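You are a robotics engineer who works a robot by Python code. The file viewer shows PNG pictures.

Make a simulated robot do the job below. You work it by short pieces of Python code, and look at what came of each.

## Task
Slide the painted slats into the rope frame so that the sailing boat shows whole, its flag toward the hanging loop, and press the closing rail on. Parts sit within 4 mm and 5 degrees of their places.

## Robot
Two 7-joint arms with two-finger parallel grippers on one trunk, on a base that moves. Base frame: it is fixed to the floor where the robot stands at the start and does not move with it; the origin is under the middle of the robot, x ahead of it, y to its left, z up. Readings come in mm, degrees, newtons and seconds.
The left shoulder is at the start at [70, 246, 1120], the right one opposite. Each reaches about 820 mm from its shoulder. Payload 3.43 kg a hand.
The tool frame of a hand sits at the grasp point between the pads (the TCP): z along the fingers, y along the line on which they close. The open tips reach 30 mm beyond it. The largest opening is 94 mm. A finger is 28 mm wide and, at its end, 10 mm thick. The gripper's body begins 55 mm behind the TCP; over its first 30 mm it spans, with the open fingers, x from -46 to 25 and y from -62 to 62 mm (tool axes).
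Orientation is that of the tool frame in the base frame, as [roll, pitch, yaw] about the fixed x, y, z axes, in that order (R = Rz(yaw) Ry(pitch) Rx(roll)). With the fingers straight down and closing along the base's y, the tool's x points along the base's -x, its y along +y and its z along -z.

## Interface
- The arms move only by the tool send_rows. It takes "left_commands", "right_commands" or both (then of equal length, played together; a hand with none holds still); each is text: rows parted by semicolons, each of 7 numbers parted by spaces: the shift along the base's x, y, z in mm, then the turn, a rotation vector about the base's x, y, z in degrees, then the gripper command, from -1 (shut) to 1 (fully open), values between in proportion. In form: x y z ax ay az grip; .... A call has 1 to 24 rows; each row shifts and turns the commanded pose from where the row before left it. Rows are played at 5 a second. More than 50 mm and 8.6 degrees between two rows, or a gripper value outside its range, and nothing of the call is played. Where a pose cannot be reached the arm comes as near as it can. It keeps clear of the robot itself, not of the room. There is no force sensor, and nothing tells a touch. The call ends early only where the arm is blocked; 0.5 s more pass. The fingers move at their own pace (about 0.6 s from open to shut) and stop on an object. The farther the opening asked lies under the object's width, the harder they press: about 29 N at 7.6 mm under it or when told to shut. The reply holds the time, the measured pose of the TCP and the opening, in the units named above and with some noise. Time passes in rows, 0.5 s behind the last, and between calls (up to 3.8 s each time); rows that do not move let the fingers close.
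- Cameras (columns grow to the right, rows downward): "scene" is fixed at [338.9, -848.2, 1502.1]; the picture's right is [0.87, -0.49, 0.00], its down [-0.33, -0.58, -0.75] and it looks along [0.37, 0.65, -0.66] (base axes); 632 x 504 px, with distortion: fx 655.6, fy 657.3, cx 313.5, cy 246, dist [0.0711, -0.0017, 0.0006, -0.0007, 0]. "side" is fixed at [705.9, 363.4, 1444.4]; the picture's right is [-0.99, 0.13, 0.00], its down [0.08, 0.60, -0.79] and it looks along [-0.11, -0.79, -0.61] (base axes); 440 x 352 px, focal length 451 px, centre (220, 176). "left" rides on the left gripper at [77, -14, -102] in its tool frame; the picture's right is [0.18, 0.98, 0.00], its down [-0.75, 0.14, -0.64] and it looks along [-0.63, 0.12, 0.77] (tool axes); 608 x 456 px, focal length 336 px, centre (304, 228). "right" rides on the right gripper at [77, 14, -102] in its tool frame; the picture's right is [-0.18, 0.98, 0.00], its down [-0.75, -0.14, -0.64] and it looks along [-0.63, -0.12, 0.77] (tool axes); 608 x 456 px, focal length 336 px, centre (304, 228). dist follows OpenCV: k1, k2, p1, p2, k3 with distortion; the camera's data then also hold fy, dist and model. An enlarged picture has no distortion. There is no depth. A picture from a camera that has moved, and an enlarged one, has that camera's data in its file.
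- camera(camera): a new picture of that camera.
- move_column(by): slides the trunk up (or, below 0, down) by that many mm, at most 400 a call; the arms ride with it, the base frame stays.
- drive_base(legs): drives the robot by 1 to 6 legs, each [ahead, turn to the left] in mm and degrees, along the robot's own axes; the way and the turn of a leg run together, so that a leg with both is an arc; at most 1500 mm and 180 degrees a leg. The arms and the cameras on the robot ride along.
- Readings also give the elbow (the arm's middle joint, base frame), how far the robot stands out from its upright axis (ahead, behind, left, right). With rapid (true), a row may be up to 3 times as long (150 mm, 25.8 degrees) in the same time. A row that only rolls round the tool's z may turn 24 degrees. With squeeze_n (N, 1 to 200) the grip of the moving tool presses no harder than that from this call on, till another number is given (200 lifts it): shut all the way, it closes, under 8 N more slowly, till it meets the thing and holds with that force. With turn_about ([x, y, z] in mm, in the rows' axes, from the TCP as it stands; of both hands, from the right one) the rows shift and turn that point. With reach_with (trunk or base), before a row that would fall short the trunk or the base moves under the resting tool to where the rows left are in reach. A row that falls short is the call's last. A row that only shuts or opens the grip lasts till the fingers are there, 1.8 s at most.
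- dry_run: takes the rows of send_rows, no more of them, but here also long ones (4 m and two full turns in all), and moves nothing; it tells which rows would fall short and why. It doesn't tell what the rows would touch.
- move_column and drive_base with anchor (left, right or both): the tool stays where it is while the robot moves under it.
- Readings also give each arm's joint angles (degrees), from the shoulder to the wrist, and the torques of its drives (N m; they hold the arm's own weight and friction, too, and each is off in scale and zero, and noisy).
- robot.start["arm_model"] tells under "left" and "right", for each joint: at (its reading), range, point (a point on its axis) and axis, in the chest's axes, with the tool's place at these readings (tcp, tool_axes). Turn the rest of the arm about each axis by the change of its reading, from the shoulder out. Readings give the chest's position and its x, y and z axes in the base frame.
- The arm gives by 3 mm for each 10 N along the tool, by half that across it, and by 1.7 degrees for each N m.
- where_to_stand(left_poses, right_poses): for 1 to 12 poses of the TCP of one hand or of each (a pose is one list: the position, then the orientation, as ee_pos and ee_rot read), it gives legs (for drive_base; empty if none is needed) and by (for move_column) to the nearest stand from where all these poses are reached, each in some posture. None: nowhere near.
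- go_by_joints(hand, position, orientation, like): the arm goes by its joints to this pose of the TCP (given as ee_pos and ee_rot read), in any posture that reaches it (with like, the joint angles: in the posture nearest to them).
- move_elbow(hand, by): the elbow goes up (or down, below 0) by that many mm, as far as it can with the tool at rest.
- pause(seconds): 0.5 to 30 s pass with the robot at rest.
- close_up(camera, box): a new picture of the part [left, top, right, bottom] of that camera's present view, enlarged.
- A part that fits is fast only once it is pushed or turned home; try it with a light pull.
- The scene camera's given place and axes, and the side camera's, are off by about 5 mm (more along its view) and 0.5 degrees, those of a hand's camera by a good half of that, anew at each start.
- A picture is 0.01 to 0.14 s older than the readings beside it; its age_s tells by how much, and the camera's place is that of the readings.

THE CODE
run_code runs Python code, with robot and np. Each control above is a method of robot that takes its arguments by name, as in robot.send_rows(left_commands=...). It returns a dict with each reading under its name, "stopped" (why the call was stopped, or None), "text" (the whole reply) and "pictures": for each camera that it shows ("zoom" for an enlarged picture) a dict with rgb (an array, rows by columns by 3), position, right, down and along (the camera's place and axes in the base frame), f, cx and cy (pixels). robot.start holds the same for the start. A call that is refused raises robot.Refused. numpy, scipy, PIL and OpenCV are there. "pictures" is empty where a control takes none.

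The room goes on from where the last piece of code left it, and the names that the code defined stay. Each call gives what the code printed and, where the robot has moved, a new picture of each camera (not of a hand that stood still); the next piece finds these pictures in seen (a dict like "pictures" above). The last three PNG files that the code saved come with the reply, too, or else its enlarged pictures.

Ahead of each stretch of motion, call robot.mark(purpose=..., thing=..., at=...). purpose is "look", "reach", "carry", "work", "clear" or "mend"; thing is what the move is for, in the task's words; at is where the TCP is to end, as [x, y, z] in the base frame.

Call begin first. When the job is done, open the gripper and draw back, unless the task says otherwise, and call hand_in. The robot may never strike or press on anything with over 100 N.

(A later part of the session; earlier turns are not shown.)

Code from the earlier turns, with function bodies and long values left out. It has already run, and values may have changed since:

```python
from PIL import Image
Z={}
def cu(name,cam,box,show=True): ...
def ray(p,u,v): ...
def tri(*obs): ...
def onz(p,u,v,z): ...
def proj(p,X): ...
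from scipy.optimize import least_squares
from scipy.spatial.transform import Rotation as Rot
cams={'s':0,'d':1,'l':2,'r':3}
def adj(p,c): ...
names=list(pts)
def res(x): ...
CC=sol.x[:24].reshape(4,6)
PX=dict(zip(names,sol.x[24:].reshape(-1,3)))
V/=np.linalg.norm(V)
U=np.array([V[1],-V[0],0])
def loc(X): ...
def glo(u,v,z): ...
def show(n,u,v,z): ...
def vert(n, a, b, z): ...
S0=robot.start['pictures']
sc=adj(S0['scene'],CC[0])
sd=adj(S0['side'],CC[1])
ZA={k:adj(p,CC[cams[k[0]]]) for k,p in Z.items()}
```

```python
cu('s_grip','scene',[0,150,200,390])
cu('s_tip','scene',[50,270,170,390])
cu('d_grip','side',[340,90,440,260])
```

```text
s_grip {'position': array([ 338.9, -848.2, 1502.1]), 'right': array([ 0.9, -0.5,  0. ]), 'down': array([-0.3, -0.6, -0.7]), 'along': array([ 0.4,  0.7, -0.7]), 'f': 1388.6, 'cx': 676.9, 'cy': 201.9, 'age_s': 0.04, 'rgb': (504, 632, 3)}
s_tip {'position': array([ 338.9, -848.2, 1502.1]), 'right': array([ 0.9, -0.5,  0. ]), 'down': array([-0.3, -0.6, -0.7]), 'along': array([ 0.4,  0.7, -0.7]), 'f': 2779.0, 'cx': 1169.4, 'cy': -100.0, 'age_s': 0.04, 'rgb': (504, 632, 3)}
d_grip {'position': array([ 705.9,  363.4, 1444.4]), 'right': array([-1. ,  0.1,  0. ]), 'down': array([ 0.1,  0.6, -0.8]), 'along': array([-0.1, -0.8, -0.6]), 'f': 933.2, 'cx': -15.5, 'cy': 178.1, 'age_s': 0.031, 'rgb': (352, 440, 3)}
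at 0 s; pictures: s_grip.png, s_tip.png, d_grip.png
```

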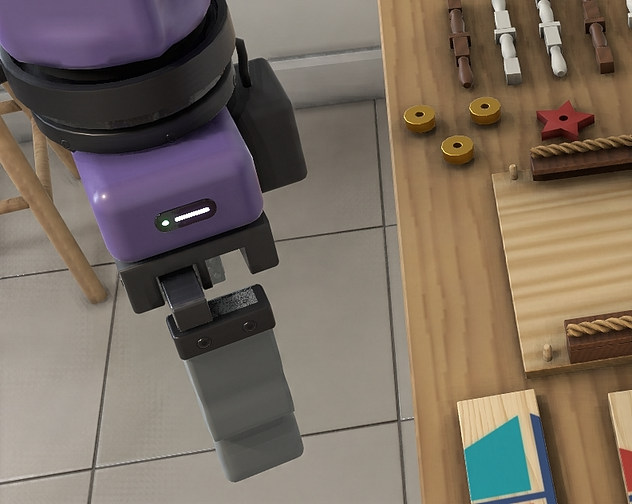

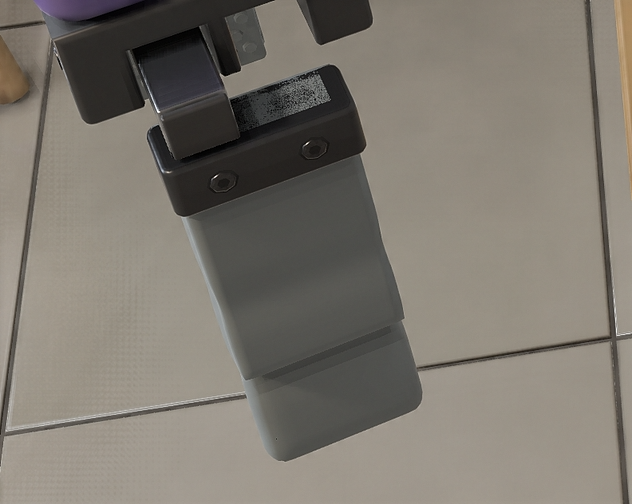

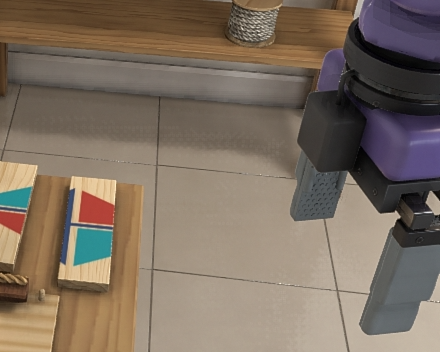

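```python
cu('s_loop','scene',[370,215,450,279])
cu('d_loop','side',[80,220,150,276])
cu('d_rgrip','side',[295,0,395,80])
```

```text
s_loop {'position': array([ 338.9, -848.2, 1502.1]), 'right': array([ 0.9, -0.5,  0. ]), 'down': array([-0.3, -0.6, -0.7]), 'along': array([ 0.4,  0.7, -0.7]), 'f': 5185.1, 'cx': -446.0, 'cy': 244.4, 'age_s': 0.04, 'rgb': (504, 632, 3)}
d_loop {'position': array([ 705.9,  363.4, 1444.4]), 'right': array([-1. ,  0.1,  0. ]), 'down': array([ 0.1,  0.6, -0.8]), 'along': array([-0.1, -0.8, -0.6]), 'f': 2833.1, 'cx': 880.0, 'cy': -276.6, 'age_s': 0.031, 'rgb': (352, 440, 3)}
d_rgrip {'position': array([ 705.9,  363.4, 1444.4]), 'right': array([-1. ,  0.1,  0. ]), 'down': array([ 0.1,  0.6, -0.8]), 'along': array([-0.1, -0.8, -0.6]), 'f': 1983.1, 'cx': -330.0, 'cy': 774.4, 'age_s': 0.031, 'rgb': (352, 440, 3)}
at 0 s; pictures: s_loop.png, d_loop.png, d_rgrip.png
```

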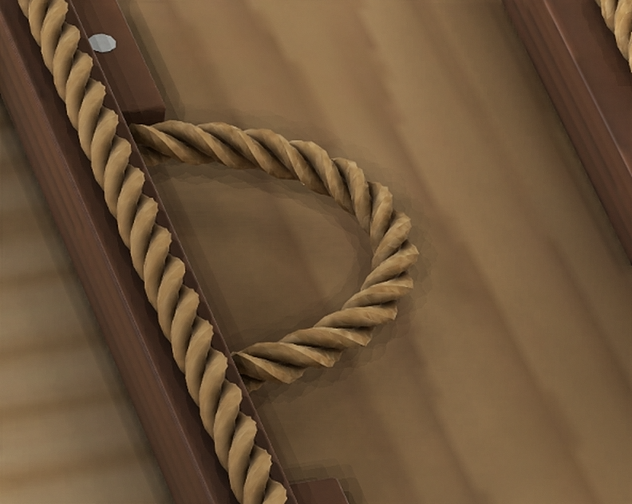

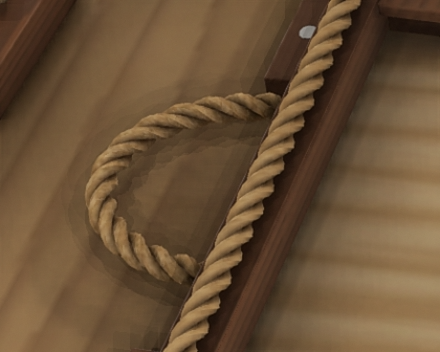

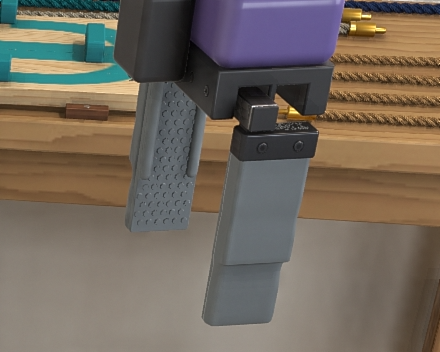

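```python
ZA={k:adj(p,CC[cams[k[0]]]) for k,p in Z.items()}
T=np.array(robot.start['right_ee_pos'])
def ony(n,u,v,y):
    o,d=ray(ZA[n],u,v);return o+d*(T[1]+y-o[1])/d[1]-T
print('tips outer');print(ony('s_tip',283,461,-57),ony('s_tip',422,405,-57),ony('d_rgrip',205,325,57),ony('d_rgrip',272,320,57))
print('inner far tip',ony('d_rgrip',130,231,-47),ony('d_rgrip',189,229,-47))
for y in (57,60,62):print('step',y,ony('s_tip',246,380,-y),ony('s_tip',404,319,-y),ony('d_rgrip',223,266,y),ony('d_rgrip',289,262,y))
for y in (38,42,46,50,54):
    print('body',y,ony('s_tip',84,124,-y),ony('s_tip',373,30,-y),ony('d_rgrip',214,118,y),ony('d_rgrip',325,112,y))
    print('   top',ony('s_grip',120,267,-y),ony('s_grip',267,217,-y),ony('d_rgrip',221,71,y),ony('d_rgrip',332,66,y))
for z in (803,806,809,812,815):
    print(z,[loc(onz(ZA['s_loop'],*a,z)) for a in [(180,142),(397,262),(290,360)]],[loc(onz(ZA['d_loop'],*a,z)) for a in [(160,260),(102,190),(220,110)]])
for y in (0,):
    print('ring',ony('s_grip',0,70,0),ony('s_grip',236,30,0))
p=adj(S0['right'],CC[3])
R0=Rot.from_euler('xyz',robot.start['right_ee_rot'],degrees=True).as_matrix()
def toolplane(p,u,v,ax,val):
    o,d=ray(p,u,v);o=R0.T@(o-T);d=R0.T@d;return o+d*(val-o[ax])/d[ax]
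for a in [(80,308),(520,251),(34,388),(577,343)]:print(a,toolplane(p,*a,0,25))
for a in [(190,163),(165,175),(412,125),(440,125),(183,197),(478,153)]:print(a,toolplane(p,*a,0,14))
```

```text
tips outer
[-11.6 -57.  -31.8] [ 14.7 -57.  -31.9] [ 17.6  57.  -29.1] [-11.8  57.  -28.7]
inner far tip [ 16.4 -47.  -29.5] [-12.2 -47.  -30.1]
step 57 [-13.  -57.   -7.4] [ 15.8 -57.   -7.6] [14.3 57.  -3. ] [-14.3  57.   -2.9]
step 60 [-13.1 -60.   -4. ] [ 15.4 -60.   -4.2] [15.6 60.  -1.7] [-12.9  60.   -1.6]
step 62 [-13.2 -62.   -1.8] [ 15.2 -62.   -2. ] [16.5 62.  -0.8] [-11.9  62.   -0.7]
body 38 [-23.3 -38.   46.2] [ 26.  -38.   44.6] [20.7 38.  52.5] [-26.3  38.   52.7]
   top [-22.5 -38.   67.8] [ 26.4 -38.   68. ] [21.1 38.  71.4] [-25.3  38.   71.3]
body 42 [-23.3 -42.   49.8] [ 25.5 -42.   48.3] [22.4 42.  53.9] [-24.3  42.   54.2]
   top [-22.5 -42.   71.2] [ 25.9 -42.   71.4] [22.8 42.  72.7] [-23.4  42.   72.6]
body 46 [-23.3 -46.   53.5] [ 25. -46.  52.] [24.1 46.  55.4] [-22.4  46.   55.6]
   top [-22.5 -46.   74.6] [ 25.3 -46.   74.9] [24.5 46.  74.1] [-21.5  46.   74. ]
body 50 [-23.3 -50.   57.1] [ 24.4 -50.   55.6] [25.8 50.  56.8] [-20.4  50.   57.1]
   top [-22.5 -50.   78.1] [ 24.8 -50.   78.3] [26.2 50.  75.4] [-19.5  50.   75.3]
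body 54 [-23.3 -54.   60.8] [ 23.9 -54.   59.3] [27.5 54.  58.3] [-18.5  54.   58.5]
   top [-22.5 -54.   81.5] [ 24.3 -54.   81.7] [27.9 54.  76.8] [-17.6  54.   76.7]
803 [array([249.6,  50.5, 803. ]), array([281.5,   6.1, 803. ]), array([251.5, -17.1, 803. ])] [array([254.7,  18.4, 803. ]), array([282.7,  -5.5, 803. ]), array([259.2, -44.4, 803. ])]
806 [array([248.3,  47.2, 806. ]), array([280.1,   3. , 806. ]), array([250.3, -20.1, 806. ])] [array([253.3,  20.9, 806. ]), array([281.2,  -2.9, 806. ]), array([257.7, -41.6, 806. ])]
809 [array([247.1,  43.9, 809. ]), array([278.7,  -0.1, 809. ]), array([249. , -23.2, 809. ])] [array([251.8,  23.4, 809. ]), array([279.6,  -0.3, 809. ]), array([256.3, -38.8, 809. ])]
812 [array([245.8,  40.6, 812. ]), array([277.3,  -3.2, 812. ]), array([247.7, -26.2, 812. ])] [array([250.3,  25.8, 812. ]), array([278. ,   2.3, 812. ]), array([254.8, -36. , 812. ])]
815 [array([244.5,  37.3, 815. ]), array([275.9,  -6.3, 815. ]), array([246.4, -29.2, 815. ])] [array([248.9,  28.3, 815. ]), array([276.4,   4.9, 815. ]), array([253.3, -33.3, 815. ])]
ring [-35.2   0.  127.2] [ 37.3   0.  117.8]
(80, 308) [ 25.  -46.8 -54.8]
(520, 251) [ 25.   46.3 -54.4]
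(34, 388) [ 25.  -46.1 -72.6]
(577, 343) [ 25.   45.2 -73.8]
(190, 163) [ 14.  -48.7  30.6]
(165, 175) [ 14.  -58.   23.4]
(412, 125) [14.  46.8 30.2]
(440, 125) [14.  56.5 25.9]
(183, 197) [ 14.  -44.1   3.3]
(478, 153) [14.  61.3  1. ]
at 0 s; pictures: none, as the robot has not moved
```

```python
pr=adj(S0['right'],CC[3]);pl=adj(S0['left'],CC[2])
print('leg foot',loc(onz(pr,314,21,0)),loc(onz(pr,329,23,0)))
for z in (150,200,250,300):print('shelf',z,loc(onz(pl,133,19,z)),loc(onz(pl,530,222,z)),loc(onz(sc,272,503,z)))
th0=np.degrees(np.arctan2(U[1],U[0]))
def toolR(a,tilt=0):
    # a: turn about z of the closing axis (tool y) from +U ; tilt: lean of the hand toward -U
    y=Rot.from_euler('z',a,degrees=True).apply(U);z=np.array([0,0,-1.]);x=np.cross(y,z)
    return Rot.from_rotvec(np.radians(-tilt)*V)*Rot.from_matrix(np.stack([x,y,z],1))
def pose(u,v,z,a,tilt=0):return list(glo(u,v,z))+list(toolR(a,tilt).as_euler('xyz',degrees=True))
print(toolR(0,5).as_matrix()[:,2]@U)
for a in (0,180):
    ps=[pose(272,-196,832,a),pose(-20,0,838,a),pose(170,0,838,a),pose(57,-219,832,a),pose(-36,-205,832,a+180),pose(329,10,832,a,4),pose(329,10,880,a,4)]
    print(robot.where_to_stand(right_poses=ps)['text'])
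```

```text
leg foot [ -46.2 -274.5    0. ] [ -46.6 -227.3    0. ]
shelf 150 [  61.5 -281.9  150. ] [  35.6 1212.2  150. ] [ 13.1 -23.9 150. ]
shelf 200 [  44.9 -266.1  200. ] [  20.3 1154.9  200. ] [ 11.  -49.6 200. ]
shelf 250 [  28.2 -250.3  250. ] [   4.9 1097.6  250. ] [  8.9 -75.3 250. ]
shelf 300 [  11.6 -234.4  300. ] [ -10.4 1040.3  300. ] [   6.8 -101.   300. ]
0.08715574274765817
legs: [[0.0, 20.6], [640.8, 0.0], [0.0, -20.6]]
by: 100.0
legs: [[0.0, 20.6], [640.8, 0.0], [0.0, -20.6]]
by: 100.0
at 0 s; pictures: scene, side
```

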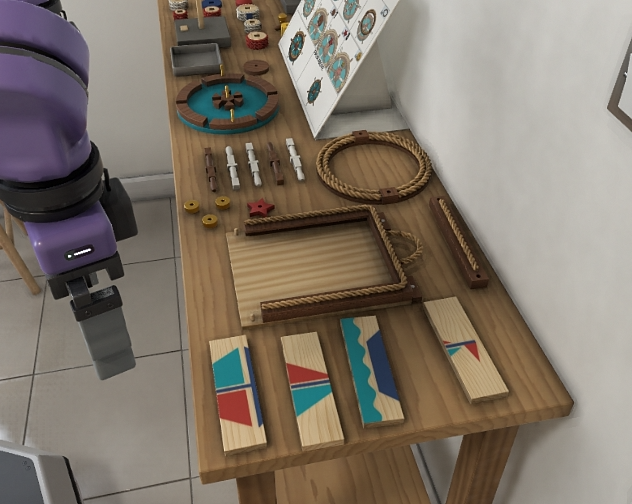

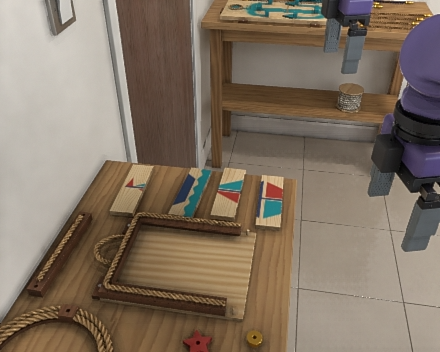

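```python
AM=robot.start['arm_model']
def fk(q,arm='right',allp=False):
    m=AM[arm];R=np.eye(3);t=np.zeros(3);P=[]
    for i in range(7):
        a=np.array(m['axis'][i]);a=a/np.linalg.norm(a);p=np.array(m['point'][i])
        P.append(R@p+t)
        Ri=Rot.from_rotvec(a*np.radians(q[i]-m['at'][i])).as_matrix()
        t=t+R@(p-Ri@p);R=R@Ri
    X=R@np.array(m['tcp'])+t;Rt=R@np.array(m['tool_axes']).T
    return (X,Rt,np.array(P)) if allp else (X,Rt)
def ik(X,R,q0,arm='right',w=0.02,marg=4):
    rg=np.array(AM[arm]['range']);lo=rg[:,0]+marg;hi=rg[:,1]-marg
    q0=np.clip(q0,lo+.01,hi-.01)
    def f(q):
        x,r=fk(q,arm);return np.r_[x-X,np.degrees(Rot.from_matrix(r@R.T).as_rotvec())*3,(q-q0)*w]
    s=least_squares(f,q0,bounds=(lo,hi),max_nfev=60);return s.x,np.linalg.norm(s.fun[:6])
def tochest(X,R,stand):
    x,y,h,z=stand;Rz=Rot.from_euler('z',h,degrees=True).as_matrix()
    return Rz.T@(X-np.array([x,y,z])),Rz.T@R
def simpath(way,stand,q,arm='right',n=4,verbose=True):
    worst=0
    for i in range(1,len(way)):
        for s in np.linspace(0,1,n+1)[1:]:
            w=np.array(way[i-1],float)*(1-s)+np.array(way[i],float)*s
            X,R=tochest(glo(*w[:3]),toolR(w[3],w[4]).as_matrix(),stand)
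            q,e=ik(X,R,q,arm);worst=max(worst,e)
        if verbose:
            el=Rot.from_euler('z',stand[2],degrees=True).apply(fk(q,arm,True)[2][3])+np.array([stand[0],stand[1],stand[3]])
            print(way[i],q,round(e,1),loc(el))
    return q,worst
q0=np.array(robot.start['right_joint angles'])
stand=(280,0,0,1119.5)
st=list(loc(np.array(robot.start['right_ee_pos'])+[280,0,0]))+[107.5,0]
print(st)
for a in (0,180):
    way=[st,(272,-196,900,a,0),(272,-196,832,a,0),(-20,0,860,a,0),(170,0,838,a,0),(57,-219,832,a,0),(-36,-205,832,180-a,0),(-20,0,860,a,0),(329,10,832,a,4),(0,0,850,a,0)]
    simpath(way,stand,q0);print()
```

```text
[np.float64(122.32575373115225), np.float64(-236.4300160420314), np.float64(1114.1), 107.5, 0]
(272, -196, 900, 0, 0) [122.8  -7.4 -42.7  88.   66.3 -66.3  72.4] 0.0 [  23.5  -45.1 1258.1]
(272, -196, 832, 0, 0) [114.8  -5.  -40.   85.4  68.3 -59.   68.4] 0.0 [  43.6  -50.7 1220.8]
(-20, 0, 860, 0, 0) [157.6 -19.   14.6 140.   40.7 -23.7 100.8] 16.0 [-121.5   -3.  1359.6]
(170, 0, 838, 0, 0) [135.6 -13.1  -5.4 107.3  35.4 -35.9  99.2] 0.0 [ -25.1  -13.  1301.1]
(57, -219, 832, 0, 0) [149.3  15.6 -29.6 134.3  17.6 -14.   64.3] 0.0 [ -32.3 -177.4 1343.1]
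(-36, -205, 832, 180, 0) [166.   40.4 -35.6 140.  -54.  -30.7 -49.7] 40.5 [ -83.8 -308.  1316.9]
(-20, 0, 860, 0, 0) [157.6 -19.   14.6 140.   40.7 -23.7 100.8] 16.0 [-121.5   -3.  1359.6]
(329, 10, 832, 0, 4) [113.6  -7.  -13.5  64.7  33.8 -55.3 110.9] 0.0 [  39.5  -28.5 1208.7]
(0, 0, 850, 0, 0) [154.4 -14.7  12.4 140.   35.9 -16.8  98.4] 3.3 [ -99.2  -18.6 1358.2]

(272, -196, 900, 180, 0) [135.6  13.6 -20.5  88.   21.3 -54.1 -86.9] 0.0 [  13.8 -148.4 1299.5]
(272, -196, 832, 180, 0) [126.3  15.9 -17.9  85.4  20.5 -46.3 -90.1] 0.0 [  39.8 -150.5 1260.4]
(-20, 0, 860, 180, 0) [157.  -16.8  14.9 140.   34.3 -22.4 -74.3] 16.0 [-114.6  -11.8 1361.7]
(170, 0, 838, 180, 0) [135.8 -10.5  -3.8 107.3  29.5 -34.9 -76.9] 0.0 [ -20.4  -24.2 1303.6]
(57, -219, 832, 180, 0) [ 150.1   16.8  -29.4  134.3   10.8  -13.7 -109.7] 0.0 [ -34.2 -184.1 1343.4]
(-36, -205, 832, 0, 0) [134.5  -3.4 -35.7 140.   77.6 -36.   21.7] 40.5 [  -1.3  -71.1 1305.7]
(-20, 0, 860, 180, 0) [157.2 -17.5  14.8 140.   36.4 -22.8 -75.9] 16.0 [-116.8   -9.  1361.1]
(329, 10, 832, 180, 4) [113.9  -5.7 -11.6  64.6  30.5 -54.9 -67.7] 0.0 [  41.2  -33.8 1210.1]
(0, 0, 850, 180, 0) [154.2 -13.7  12.6 140.   31.9 -16.2 -78.3] 3.2 [ -96.2  -22.9 1358.9]
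at 0 s; pictures: none, as the robot has not moved
```

```python
for d,h,z in [(230,0,1119.5),(240,0,1170),(250,0,1170),(250,0,1200),(260,0,1220)]:
    stand=(d,0,h,z)
    st=list(loc(np.array(robot.start['right_ee_pos'])+[d,0,z-1119.5]))+[107.5,0]
    a=180
    print(stand,loc([d+70,-246,z]))
    way=[st,(272,-196,832,a,0),(-20,0,860,a,0),(-36,-205,832,180-a,0),(-36,-205,870,180-a,0),(-20,0,860,a,0),(329,10,832,a,4),(0,0,870,a,0)]
    simpath(way,stand,q0,n=3);print()
```

```text
(230, 0, 0, 1119.5) [-262.4 -153.6 1119.5]
(272, -196, 832, 180, 0) [118.1  14.5 -16.8  70.4  25.8 -55.6 -85.7] 0.0 [   8.6 -152.9 1225.9]
(-20, 0, 860, 180, 0) [154.6 -14.8  11.5 135.2  31.8 -21.4 -75.4] 0.0 [-147.7  -33.9 1358.8]
(-36, -205, 832, 0, 0) [138.4  -7.2 -30.4 140.   80.5 -30.7  23.3] 14.3 [ -67.6  -69.6 1318.8]
(-36, -205, 870, 0, 0) [139.1 -19.  -36.6 140.   79.1 -47.3  35.3] 22.2 [ -94.2  -19.2 1315.3]
(-20, 0, 860, 180, 0) [154.3 -13.4  11.7 135.2  27.5 -20.8 -72. ] 0.0 [-143.9  -39.5 1359.7]
(329, 10, 832, 180, 4) [101.2  -0.9  -7.1  38.6  26.1 -69.4 -57.1] 0.0 [  13.6  -65.7 1147.3]
(0, 0, 870, 180, 0) [154.3 -11.5   9.9 132.2  22.6 -24.5 -67.6] 0.0 [-139.2  -49.1 1361.7]

(240, 0, 0, 1170) [-252.9 -150.5 1170. ]
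(272, -196, 832, 180, 0) [112.2  15.9 -14.8  69.5  24.7 -49.7 -88.3] 0.0 [  27.5 -153.1 1248.3]
(-20, 0, 860, 180, 0) [143.2 -13.7  11.2 133.8  30.6  -9.8 -80.8] 0.0 [ -93.1  -22.7 1377. ]
(-36, -205, 832, 0, 0) [148.4  37.6 -24.4 140.   67.7  18.3 -10.2] 3.1 [ -64.1 -286.5 1345.3]
(-36, -205, 870, 0, 0) [166.   46.8 -29.8 140.   87.9  35.7 -44.5] 16.3 [-119.3 -340.5 1345.9]
(-20, 0, 860, 180, 0) [ 136.9   10.3   18.   135.3   89.9   23.1 -168. ] 7.3 [ -33.8 -126.3 1360.1]
(329, 10, 832, 180, 4) [ 113.     3.3    1.6   81.5   90.     4.4 -168. ] 87.1 [  16.8  -82.3 1255.6]
(0, 0, 870, 180, 0) [ 138.8   10.1   16.7  134.6   90.    22.  -168. ] 15.5 [ -39.9 -128.  1367.2]

(250, 0, 0, 1170) [-243.3 -147.5 1170. ]
(272, -196, 832, 180, 0) [113.9  16.3 -14.9  72.7  23.5 -47.6 -89.2] 0.0 [  34.8 -152.8 1255.8]
(-20, 0, 860, 180, 0) [143.7 -13.2  12.  135.6  30.1  -8.  -80.9] 0.0 [ -84.3  -22.  1378.9]
(-36, -205, 832, 0, 0) [148.   37.2 -25.5 140.   69.8  16.8 -12. ] 8.2 [ -53.4 -282.2 1344.9]
(-36, -205, 870, 0, 0) [166.   46.2 -31.3 140.   90.6  34.7 -47.3] 21.6 [-110.2 -336.1 1347.6]
(-20, 0, 860, 180, 0) [ 137.2   10.6   18.2  136.5   89.9   23.3 -168. ] 4.5 [ -24.8 -125.2 1361. ]
(329, 10, 832, 180, 4) [ 113.9    3.4    1.5   83.4   90.     4.4 -168. ] 84.0 [  24.9  -80.  1260.4]
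(0, 0, 870, 180, 0) [ 139.2   10.4   16.9  135.9   90.    22.2 -168. ] 12.7 [ -31.3 -126.8 1368.4]

(250, 0, 0, 1200) [-243.3 -147.5 1200. ]
(272, -196, 832, 180, 0) [108.9  16.9 -13.5  69.4  23.7 -45.8 -90. ] 0.0 [  41.  -153.3 1262.1]
(-20, 0, 860, 180, 0) [136.2 -12.5  11.1 132.8  29.6  -2.7 -84.1] 0.0 [ -58.1  -17.8 1383.2]
(-36, -205, 832, 0, 0) [147.9  52.  -25.  138.6  51.4  30.5  -9.4] 0.0 [ -65.3 -338.8 1328.7]
(-36, -205, 870, 0, 0) [161.2  51.7 -30.7 140.   71.7  34.4 -31.8] 11.4 [ -97.7 -349.9 1350.6]
(-20, 0, 860, 180, 0) [ 136.5  -14.1   10.7  132.8   53.2   -3.8 -106.3] 0.0 [ -62.6  -11.3 1383. ]
(329, 10, 832, 180, 4) [ 92.5  -6.3 -21.5  39.4  42.3 -61.2 -65.8] 0.0 [  26.8  -40.5 1185.3]
(0, 0, 870, 180, 0) [138.1 -14.3   8.7 130.6  41.   -8.6 -92.9] 0.0 [ -67.6  -12.6 1388.7]

(260, 0, 0, 1220) [-233.8 -144.5 1220. ]
(272, -196, 832, 180, 0) [107.   17.8 -12.6  70.1  22.7 -42.7 -91.4] 0.0 [  52.4 -153.6 1272.6]
(-20, 0, 860, 180, 0) [131.4 -11.3  11.2 132.3  28.5   2.5 -86.4] 0.0 [ -32.1  -15.3 1385.3]
(-36, -205, 832, 0, 0) [145.3  58.2 -25.  137.1  44.   34.3  -8.8] 0.0 [ -59.6 -354.6 1321.8]
(-36, -205, 870, 0, 0) [156.4  53.5 -30.7 140.   60.4  32.6 -21.7] 8.1 [ -77.7 -348.9 1356.8]
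(-20, 0, 860, 180, 0) [131.4 -11.5  11.2 132.3  26.2   2.5 -83.9] 0.0 [ -32.4  -14.9 1385.3]
(329, 10, 832, 180, 4) [ 92.9  -2.2  -9.7  41.8  26.4 -55.9 -63.1] 0.0 [  41.6  -51.6 1205.6]
(0, 0, 870, 180, 0) [133.4 -11.2   9.5 130.4  20.7  -2.4 -77.3] 0.0 [ -37.   -18.3 1393.3]
at 0 s; pictures: none, as the robot has not moved
```

```python
robot.mark(purpose='reach',thing='painted slat with the flag',at=list(map(float,glo(272,-196,832))))
r=robot.drive_base(legs=[[180,0]])
print(r['text'])
LAST=r
def rd(r,arm='right'):
    X=np.array(r[arm+'_ee_pos']);R=Rot.from_euler('xyz',r[arm+'_ee_rot'],degrees=True);M=R.as_matrix()
    a=np.degrees(np.arctan2(M[:,1]@V,M[:,1]@U))%360
    return np.r_[loc(X),a,np.degrees(np.arcsin(M[:,2]@U)),np.degrees(np.arcsin(M[:,2]@V))]
print(rd(r))
def mkrows(cur,wps,smooth=True):
    # cur / wps: u,v,z,a,tilt,opening(mm) ; wps have a 7th entry: rows
    P=[np.array(cur,float)]
    for w in wps:
        a=P[-1];b=np.array(w[:6],float)
        for k in range(1,w[6]+1):P.append(a+(b-a)*k/w[6])
    P=np.array(P)
    if smooth:
        Q=np.vstack([P[:1],P,P[-1:],P[-1:]]);S=(Q[:-2]+Q[1:-1])/2;P=np.vstack([P[:1],S[1:]])
    rows=[]
    for p,q in zip(P[:-1],P[1:]):
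        d=glo(*q[:3])-glo(*p[:3]);rv=np.degrees((toolR(q[3],q[4])*toolR(p[3],p[4]).inv()).as_rotvec())
        rows.append(np.r_[d,rv,np.clip(q[5]/47-1,-1,1)])
    return np.array(rows),P[-1]
def txt(rows):return '; '.join(' '.join('%.3f'%x for x in r) for r in rows)
```

```text
time_s: 1.7
left_ee_pos: [599.6, -42.9, 1069.5]
left_ee_rot: [179.9, 0.3, 179.9]
left_grip_width: 94.0
left_joint angles: [127.8, 10.7, 73.1, 92.7, 97.2, 97.7, -136.2]
left_joint torques: [12.53, 4.04, 7.72, -5.5, 0.04, -0.21, 0.29]
left_elbow: [481.0, 269.5, 1291.2]
right_ee_pos: [538.5, -443.0, 1113.9]
right_ee_rot: [179.9, 0.1, 179.7]
right_grip_width: 94.3
right_joint angles: [169.6, -12.1, -43.3, 112.8, 40.4, -81.2, -25.5]
right_joint torques: [9.42, -4.2, -3.03, -7.18, 0.07, 0.23, -0.02]
right_elbow: [321.7, -206.2, 1399.5]
trunk travel left (down, up): [-700.0, 140.0]
robot x, y, heading: [184.6, 3.5, -0.3]
stands out: [479.0, 272.0, 336.0, 503.0]
chest position: [177.4, 1.0, 1120.5]
chest axes: [[1.0, -0.0049, 0.0028], [0.0049, 1.0, 0.0], [-0.0028, 0.0, 1.0]]
[  24.4 -269.6 1113.9  107.2    0.1    0.1]
at 2 s; pictures: scene, right, left, side
```

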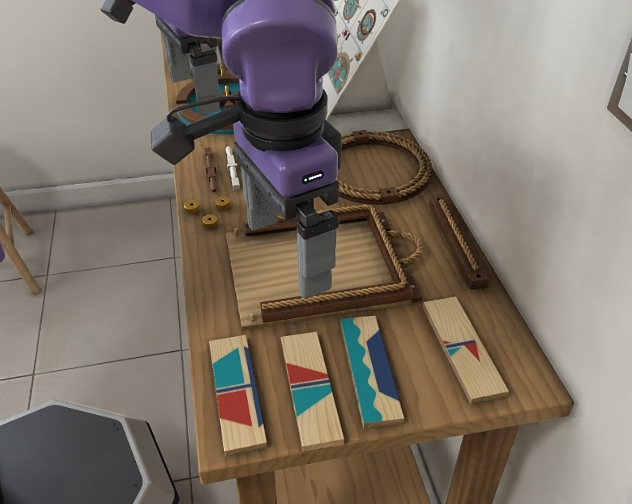

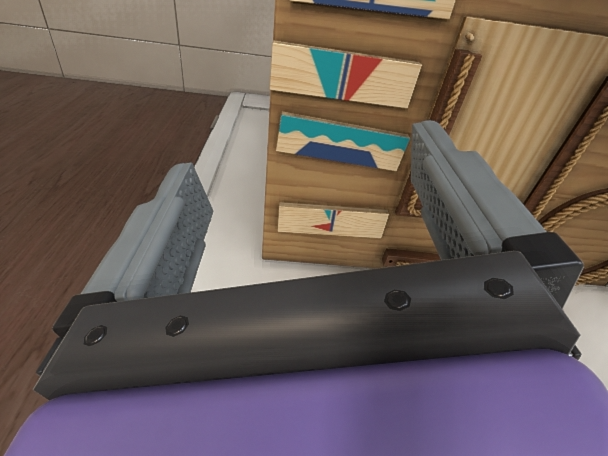

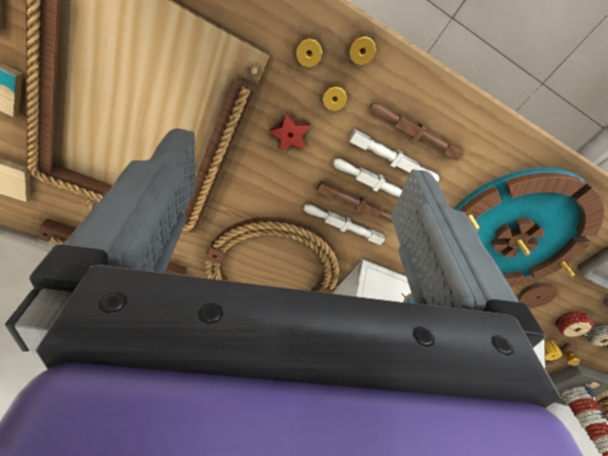

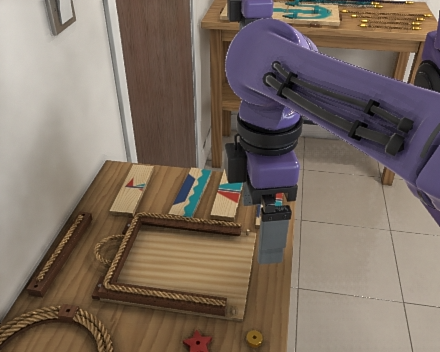

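```python
from PIL import ImageDraw
def overlay(p,P,name,scale=1):
    im=Image.fromarray(p['rgb']).resize((p['rgb'].shape[1]*scale,p['rgb'].shape[0]*scale),Image.BICUBIC);d=ImageDraw.Draw(im)
    for u,v in proj(p,np.array(P)):
        u=(u+.0)*scale;v=(v+.0)*scale
        d.line([u-4,v,u+4,v],fill=(255,0,255));d.line([u,v-4,u,v+4],fill=(255,0,255))
    im.save(name+'.png')
allP=[PX[k] for k in names]
p=cu('r2a','right',[255,30,485,270],False);overlay(p,allP,'o1',2)
p=cu('l2a','left',[0,0,320,240],False);overlay(p,allP,'o2',2)
cur=np.r_[rd(r)[:4],0,94]
rowsR,end=mkrows(cur,[(250,-200,960,170,0,72,9),(272.4,-195.8,885,181.5,0,66,4)])
n=len(rowsR);s=np.diff(0.5-0.5*np.cos(np.linspace(0,np.pi,n+1)))
rowsL=np.array([np.r_[np.array([-60,320,0])*k,0,0,0,1] for k in s])
print(rowsR)
print(robot.dry_run(left_commands=txt(rowsL),right_commands=txt(rowsR))['text'])
```

```text
r2a {'position': array([ 458.6, -429.7, 1215.9]), 'right': array([0.2, 1. , 0. ]), 'down': array([ 0.8, -0.1,  0.6]), 'along': array([ 0.6, -0.1, -0.8]), 'f': 638.7, 'cx': 178.6, 'cy': 376.2, 'age_s': 0.039, 'rgb': (456, 608, 3)}
l2a {'position': array([ 521.8,  -58.6, 1170.9]), 'right': array([-0.2,  1. , -0. ]), 'down': array([0.8, 0.1, 0.6]), 'along': array([ 0.6,  0.1, -0.8]), 'f': 638.7, 'cx': 577.6, 'cy': 433.2, 'age_s': 0.046, 'rgb': (456, 608, 3)}
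[[ 13.1  -0.1  -8.5   0.    0.    3.5   1. ]
 [ 26.2  -0.2 -17.1   0.    0.    7.    0.9]
 [ 26.2  -0.2 -17.1   0.    0.    7.    0.9]
 [ 26.2  -0.2 -17.1   0.    0.    7.    0.8]
 [ 26.2  -0.2 -17.1   0.    0.    7.    0.8]
 [ 26.2  -0.2 -17.1   0.    0.    7.    0.7]
 [ 26.2  -0.2 -17.1   0.    0.    7.    0.7]
 [ 26.2  -0.2 -17.1   0.    0.    7.    0.6]
 [ 26.2  -0.2 -17.1   0.    0.    7.    0.6]
 [ 15.9  -0.4 -17.9   0.    0.    4.9   0.5]
 [  5.7  -0.7 -18.8   0.    0.    2.9   0.5]
 [  5.7  -0.7 -18.8   0.    0.    2.9   0.5]
 [  5.7  -0.7 -18.8   0.    0.    2.9   0.4]
 [  2.8  -0.3  -9.4   0.    0.    1.4   0.4]]
every row is in reach
at 2 s; pictures: scene, side, o1.png, o2.png
```

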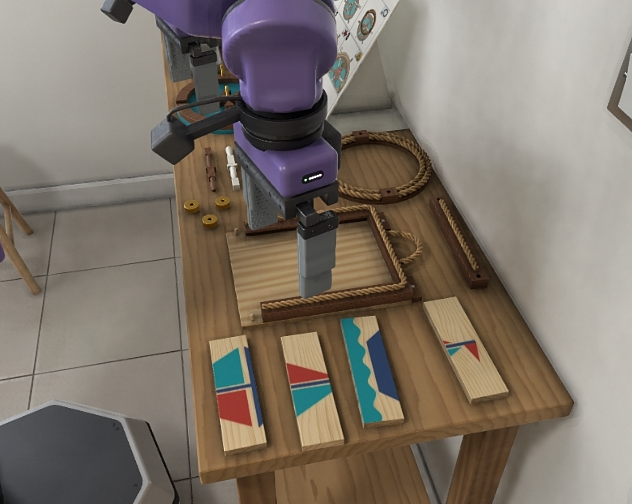

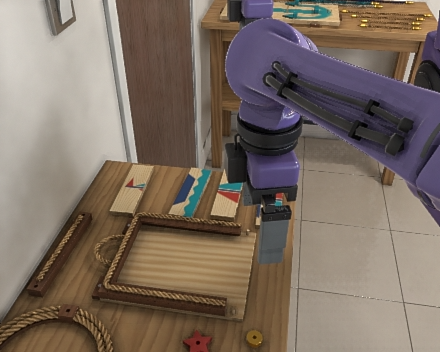

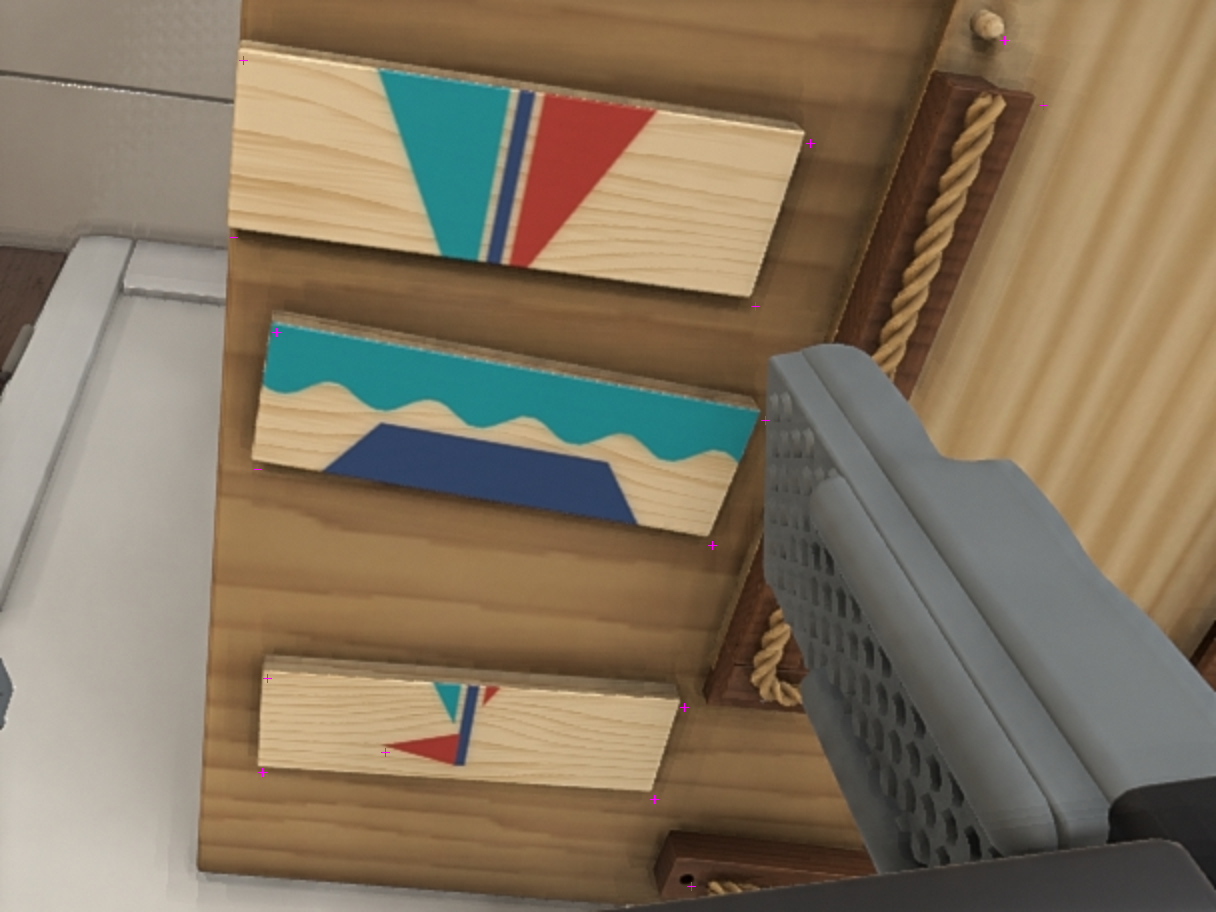

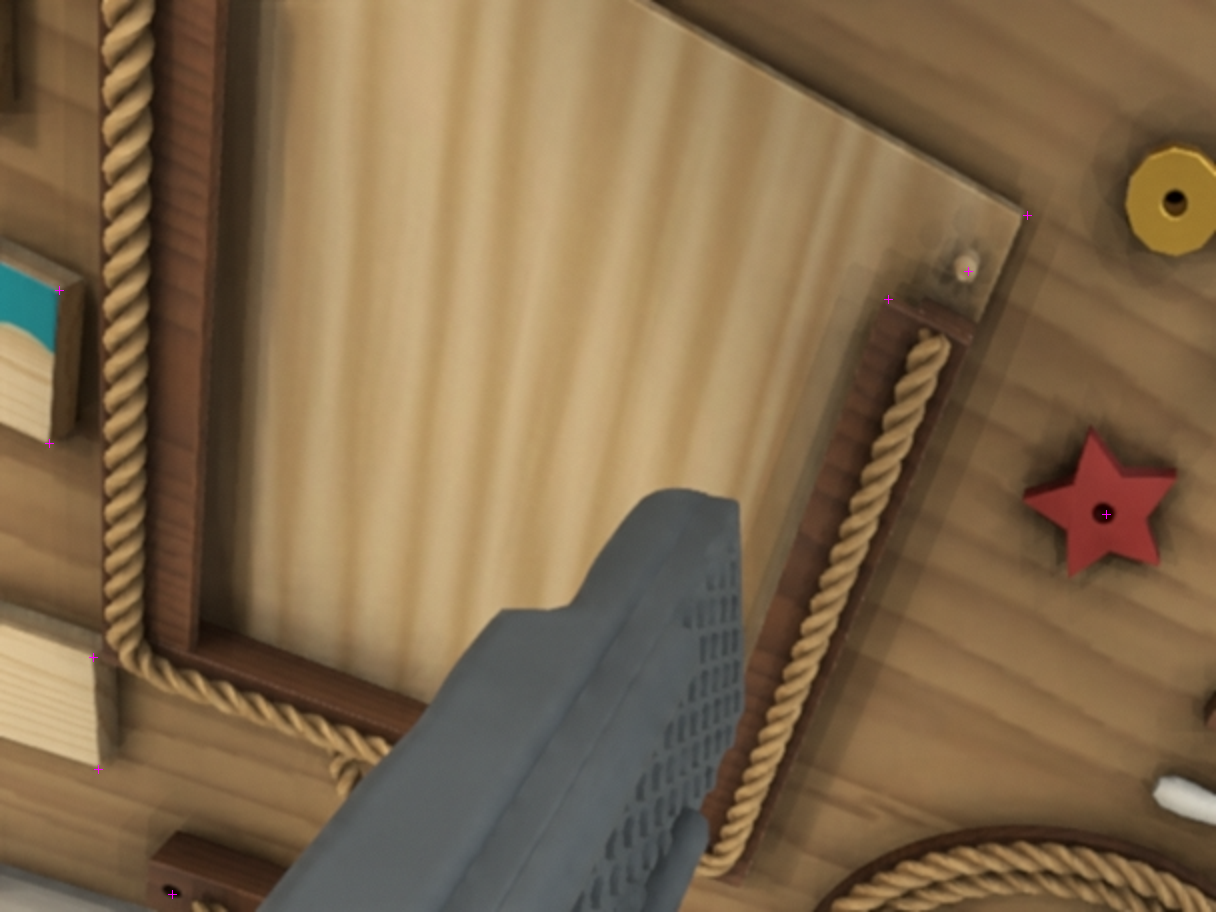

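```python
robot.mark(purpose='reach',thing='painted slat with the flag',at=list(map(float,glo(272.4,-195.8,832))))
r=robot.send_rows(left_commands=txt(rowsL),right_commands=txt(rowsR));cur=end;LAST=r
print(r['text']);print(cur,rd(r))
```

```text
time_s: 5.5
left_ee_pos: [542.9, 277.1, 1067.4]
left_ee_rot: [-180.0, 0.1, 179.8]
left_grip_width: 94.0
left_joint angles: [154.2, 74.1, 49.1, 129.4, 74.3, 120.2, -170.0]
left_joint torques: [6.54, -7.48, 7.88, -4.03, 0.16, -0.1, 0.28]
left_elbow: [312.6, 516.1, 1200.5]
right_ee_pos: [799.1, -445.5, 884.5]
right_ee_rot: [-179.9, -0.1, -106.0]
right_grip_width: 66.0
right_joint angles: [114.8, 14.8, -14.0, 53.1, 27.6, -71.9, -77.2]
right_joint torques: [21.49, -3.16, -1.74, -7.58, -0.02, 0.17, 0.01]
right_elbow: [512.6, -330.8, 1210.9]
left joints allow a turn about the tool's z of: [0.0, -340.0]
right joints allow a turn about the tool's z of: [260.0, -120.0]
trunk travel left (down, up): [-700.0, 140.0]
robot x, y, heading: [184.6, 3.5, -0.3]
stands out: [673.0, 272.0, 592.0, 540.0]
chest position: [179.7, -0.5, 1119.4]
chest axes: [[1.0, -0.0046, -0.0001], [0.0046, 1.0, 0.0], [0.0001, 0.0, 1.0]]
[ 272.4 -195.8  885.   181.5    0.    66. ] [ 273.6 -193.5  884.5  181.5    0.1   -0.1]
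at 6 s; pictures: scene, right, left, side
```

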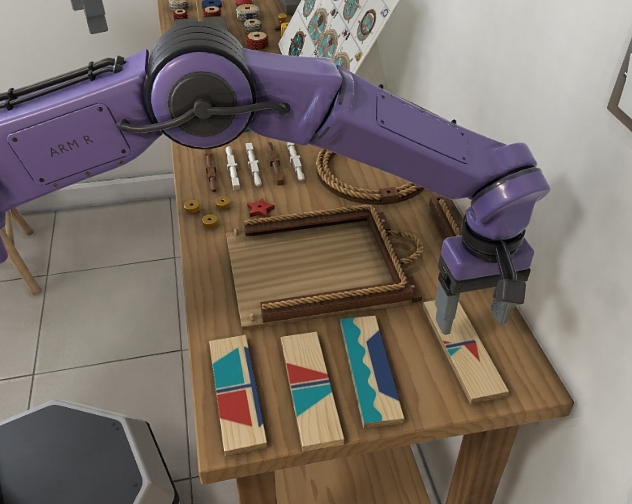

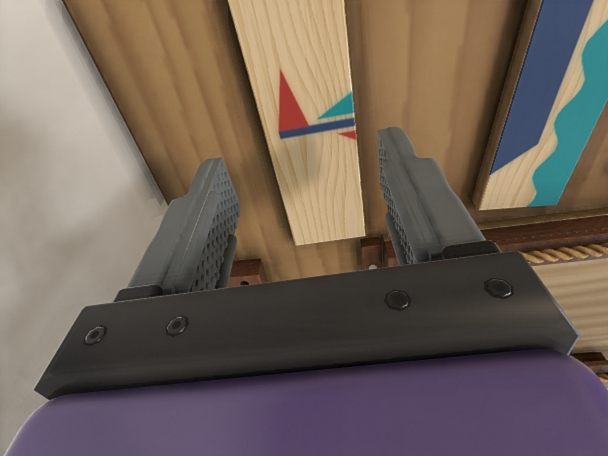

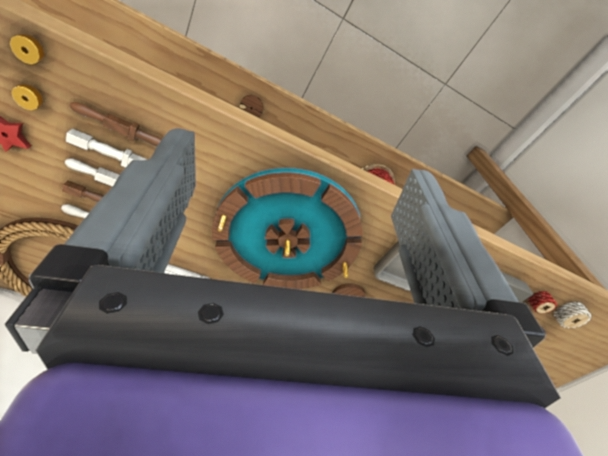

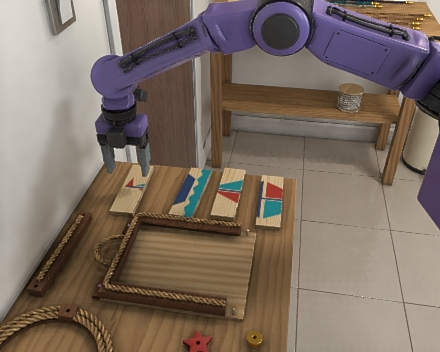

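```python
def avg(n=8):
    A=[]
    for i in range(n):
        q=robot.camera(camera='side')
        if 'right_ee_pos' not in q: print(q['text']);return None
        A.append(rd(q))
    return np.mean(A,0),np.std(A,0),q
np.set_printoptions(precision=2,suppress=True,linewidth=150)
m=avg();print(m[:2] if m else None, m[2]['time_s'] if m else None)
def toolpts(P,st):
    R=toolR(st[3],st[4]).as_matrix();return glo(*st[:3])+np.array(P)@R.T
def cuat(name,cam,X,half,show=True):
    base=sc if cam=='scene' else sd
    u,v=proj(base,X)[0];H,W=base['rgb'].shape[:2];h=half*H/W
    u=np.clip(u,half,W-half);v=np.clip(v,h,H-h)
    p=cu_q(name,cam,[int(u-half),int(v-h),int(u+half),int(v+h)])
    if show:Image.fromarray(p['rgb']).save(name+'.png')
    return ZA[name]
def cu_q(name,cam,box):
    p=robot.close_up(camera=cam,box=box)['pictures']['zoom'];Z[name]=p
    ZA[name]=adj(p,CC[0]) if cam=='scene' else adj(p,CC[1]) if cam=='side' else p
    return p
st=m[0] if m else rd(r)
tips=[(x,s*y,30) for x in(-14,14) for s in(-1,1) for y in(33,43)]
for nm,cam in(('s_t1','scene'),('d_t1','side')):
    p=cuat(nm,cam,toolpts([(0,0,10)],st)[0],55 if cam=='scene' else 38,False);overlay(p,toolpts(tips,st),nm,2)
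p=cu_q('r_t1','right',[160,60,440,270]);overlay(p,allP,'r_t1',2)
```

```text
taken
None None
at 6 s; pictures: s_t1.png, d_t1.png, r_t1.png
```

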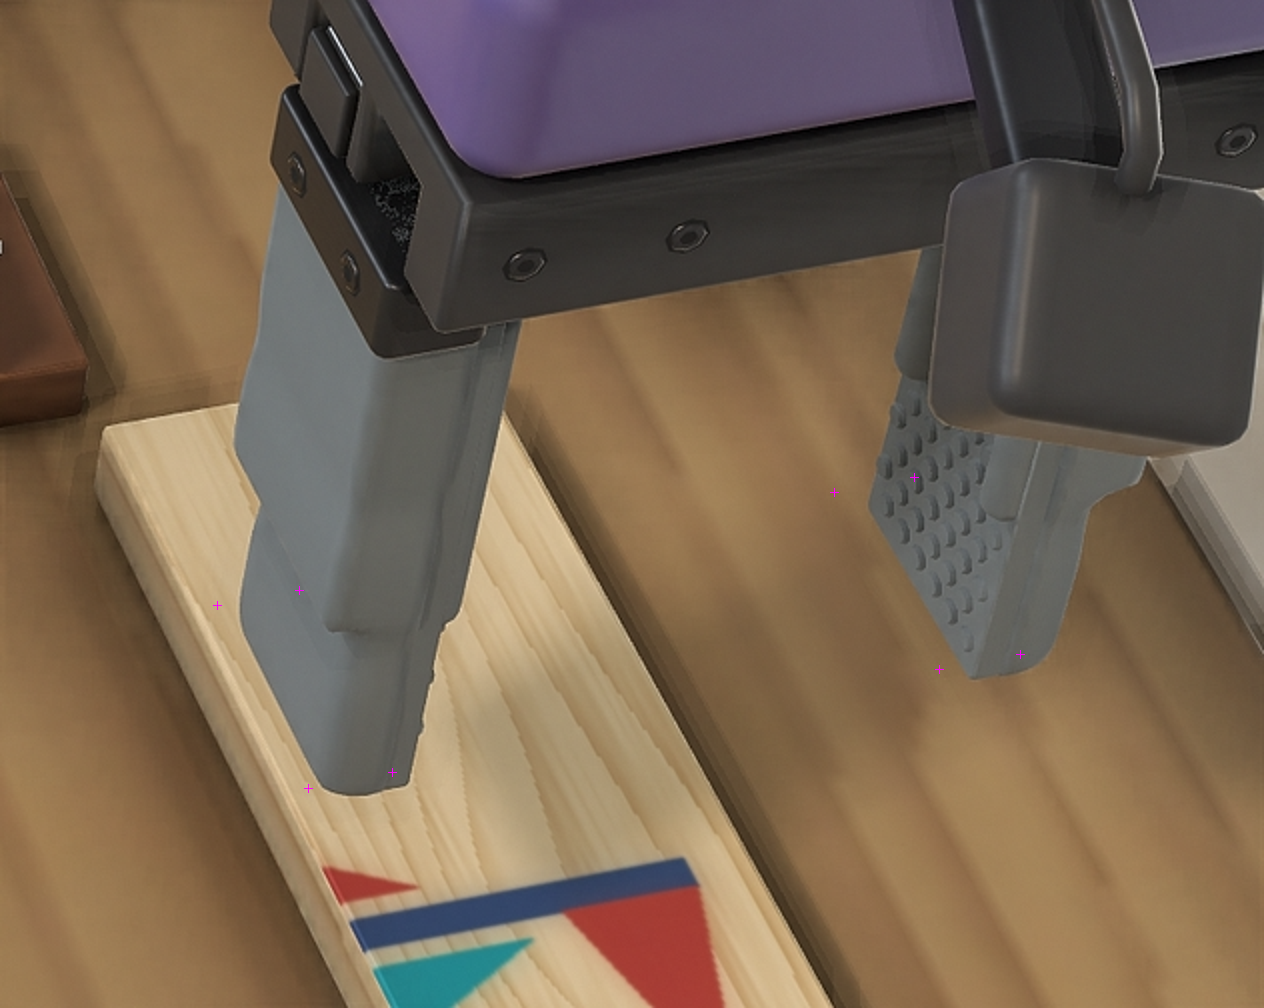

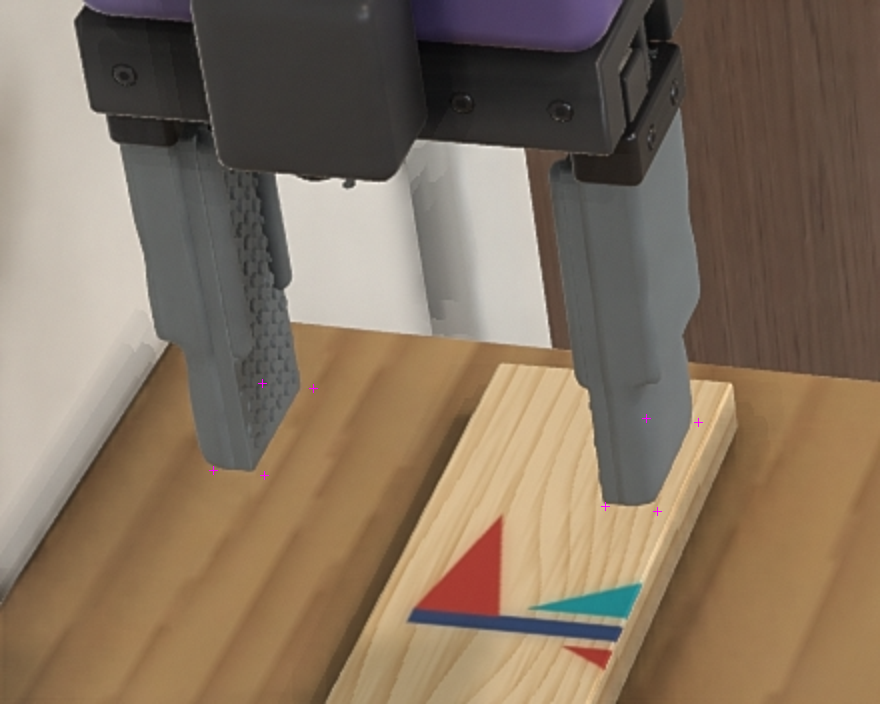

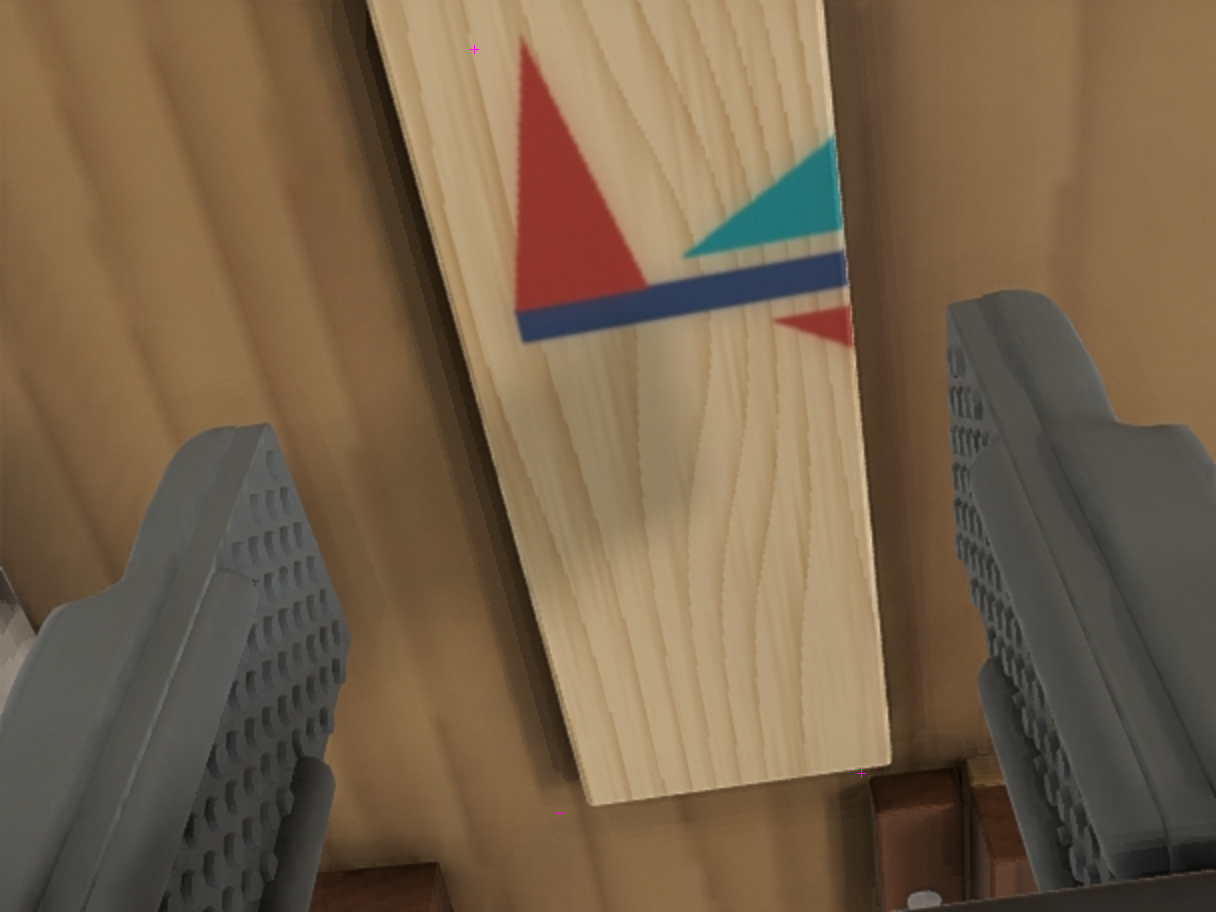

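```python
def fit_tool(obs,st,w=None,free=(0,1,2,3)):
    # obs: (picture, u, v, toolpoint)
    def f(x):
        s=np.array(st[:5],float).copy()
        for i,k in enumerate(free):s[k]+=x[i]
        o=[]
        for n,u,v,P in obs:
            q=ZA[n];X=toolpts([P],s)[0];o+=list((proj(q,X)[0]-[u,v])*np.linalg.norm(X-q['position'])/q['f'])
        return o
    s=least_squares(f,np.zeros(len(free)));return s.x,np.array(s.fun)
h=34.0
obs=[('s_t1',973/2,679/2,(14,-h,30)),('s_t1',868/2,508/2,(-14,-h,30)),('s_t1',409/2,786/2,(14,h,30)),
     ('d_t1',251/2,470/2,(-14,-h,30)),('d_t1',300/2,388/2,(14,-h,30)),('d_t1',602/2,501/2,(-14,h,30))]
print(st);print(fit_tool(obs,st,free=(0,1,2)));print(fit_tool(obs,st))
for a,b in [((973,679),(300,388)),((868,508),(251,470))]:
    X,e=tri((ZA['s_t1'],a[0]/2,a[1]/2),(ZA['d_t1'],b[0]/2,b[1]/2));print(loc(X),e)
# hand camera: finger corners in the tool frame, from nominal mount
Rr=Rot.from_euler('xyz',r['right_ee_rot'],degrees=True).as_matrix();Tr=np.array(r['right_ee_pos'])
p=Z['r_t1'];print('mount',Rr.T@(p['position']-Tr),Rr.T@p['along'],Rr.T@p['right'])
for a in [(268,424),(351,637),(947,305),(958,560)]:
    o,d=ray(p,a[0]/2,a[1]/2);o=Rr.T@(o-Tr);d=Rr.T@d;print(a,o+d*(30-o[2])/d[2])
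for k,a in [('flagtip',(523,35)),('D1',(891,764)),('D2',(591,806))]:
    print(k,loc(onz(p,a[0]/2,a[1]/2,810)),loc(PX[k]))
```

```text
[ 273.61 -193.47  884.5   181.53    0.1    -0.1 ]
(array([ 2.45, -1.84, -0.81]), array([-0.04,  0.31, -0.06, -0.47,  0.07,  0.19,  0.04,  0.27, -0.03, -0.7 , -0.04,  0.43]))
(array([ 2.45, -1.85, -0.81,  0.07]), array([-0.03,  0.29, -0.09, -0.49,  0.11,  0.22,  0.05,  0.28, -0.05, -0.68, -0.01,  0.4 ]))
[ 310.58 -207.9   853.41] [0.27 0.27]
[ 309.81 -180.85  853.64] [0.16 0.16]
mount [  79.63   17.51 -101.69] [-0.63 -0.12  0.77] [-0.18  0.98 -0.  ]
(268, 424) [ 16.62 -30.5   30.  ]
(351, 637) [-10.35 -30.32  30.  ]
(947, 305) [16.78 36.94 30.  ]
(958, 560) [-12.46  36.85  30.  ]
flagtip [ 276.79 -230.03  810.  ] [ 282.49 -229.39  810.1 ]
D1 [ 240.34 -113.57  810.  ] [ 245.12 -112.34  810.  ]
D2 [ 289.56 -112.    810.  ] [ 295.06 -111.18  809.93]
at 6 s; pictures: none, as the robot has not moved
```

```python
print(r['pictures'].keys(), seen['right']['position'] if 'right' in seen else None)
if 'right' in r['pictures']:print(r['pictures']['right']['position'])
for i in range(4):
    q=robot.camera(camera='right');p=list(q['pictures'].values())[0];print(q.keys(),p['position'],np.round(p['along'],4).tolist())
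print(Tr+Rr@np.array([77,14,-102]))
q=robot.dry_run(right_commands='0 0 -50 0 0 0 0.4');print(q)
```

```text
dict_keys([]) [ 760.2 -517.   986.3]
dict_keys(['stopped', 'text', 'taken', 'pictures']) [ 760.2 -517.   986.3] [0.2878, 0.5746, -0.7662]
dict_keys(['stopped', 'text', 'taken', 'pictures']) [ 760.2 -517.   986.3] [0.2878, 0.5746, -0.7662]
dict_keys(['stopped', 'text', 'taken', 'pictures']) [ 760.2 -517.   986.3] [0.2878, 0.5746, -0.7662]
dict_keys(['stopped', 'text', 'taken', 'pictures']) [ 760.2 -517.   986.3] [0.2878, 0.5746, -0.7662]
[ 764.3  -515.44  986.61]
{'stopped': None, 'text': 'every row is in reach', 'every row is in reach': '', 'pictures': {}}
at 6 s; pictures: scene, side
```

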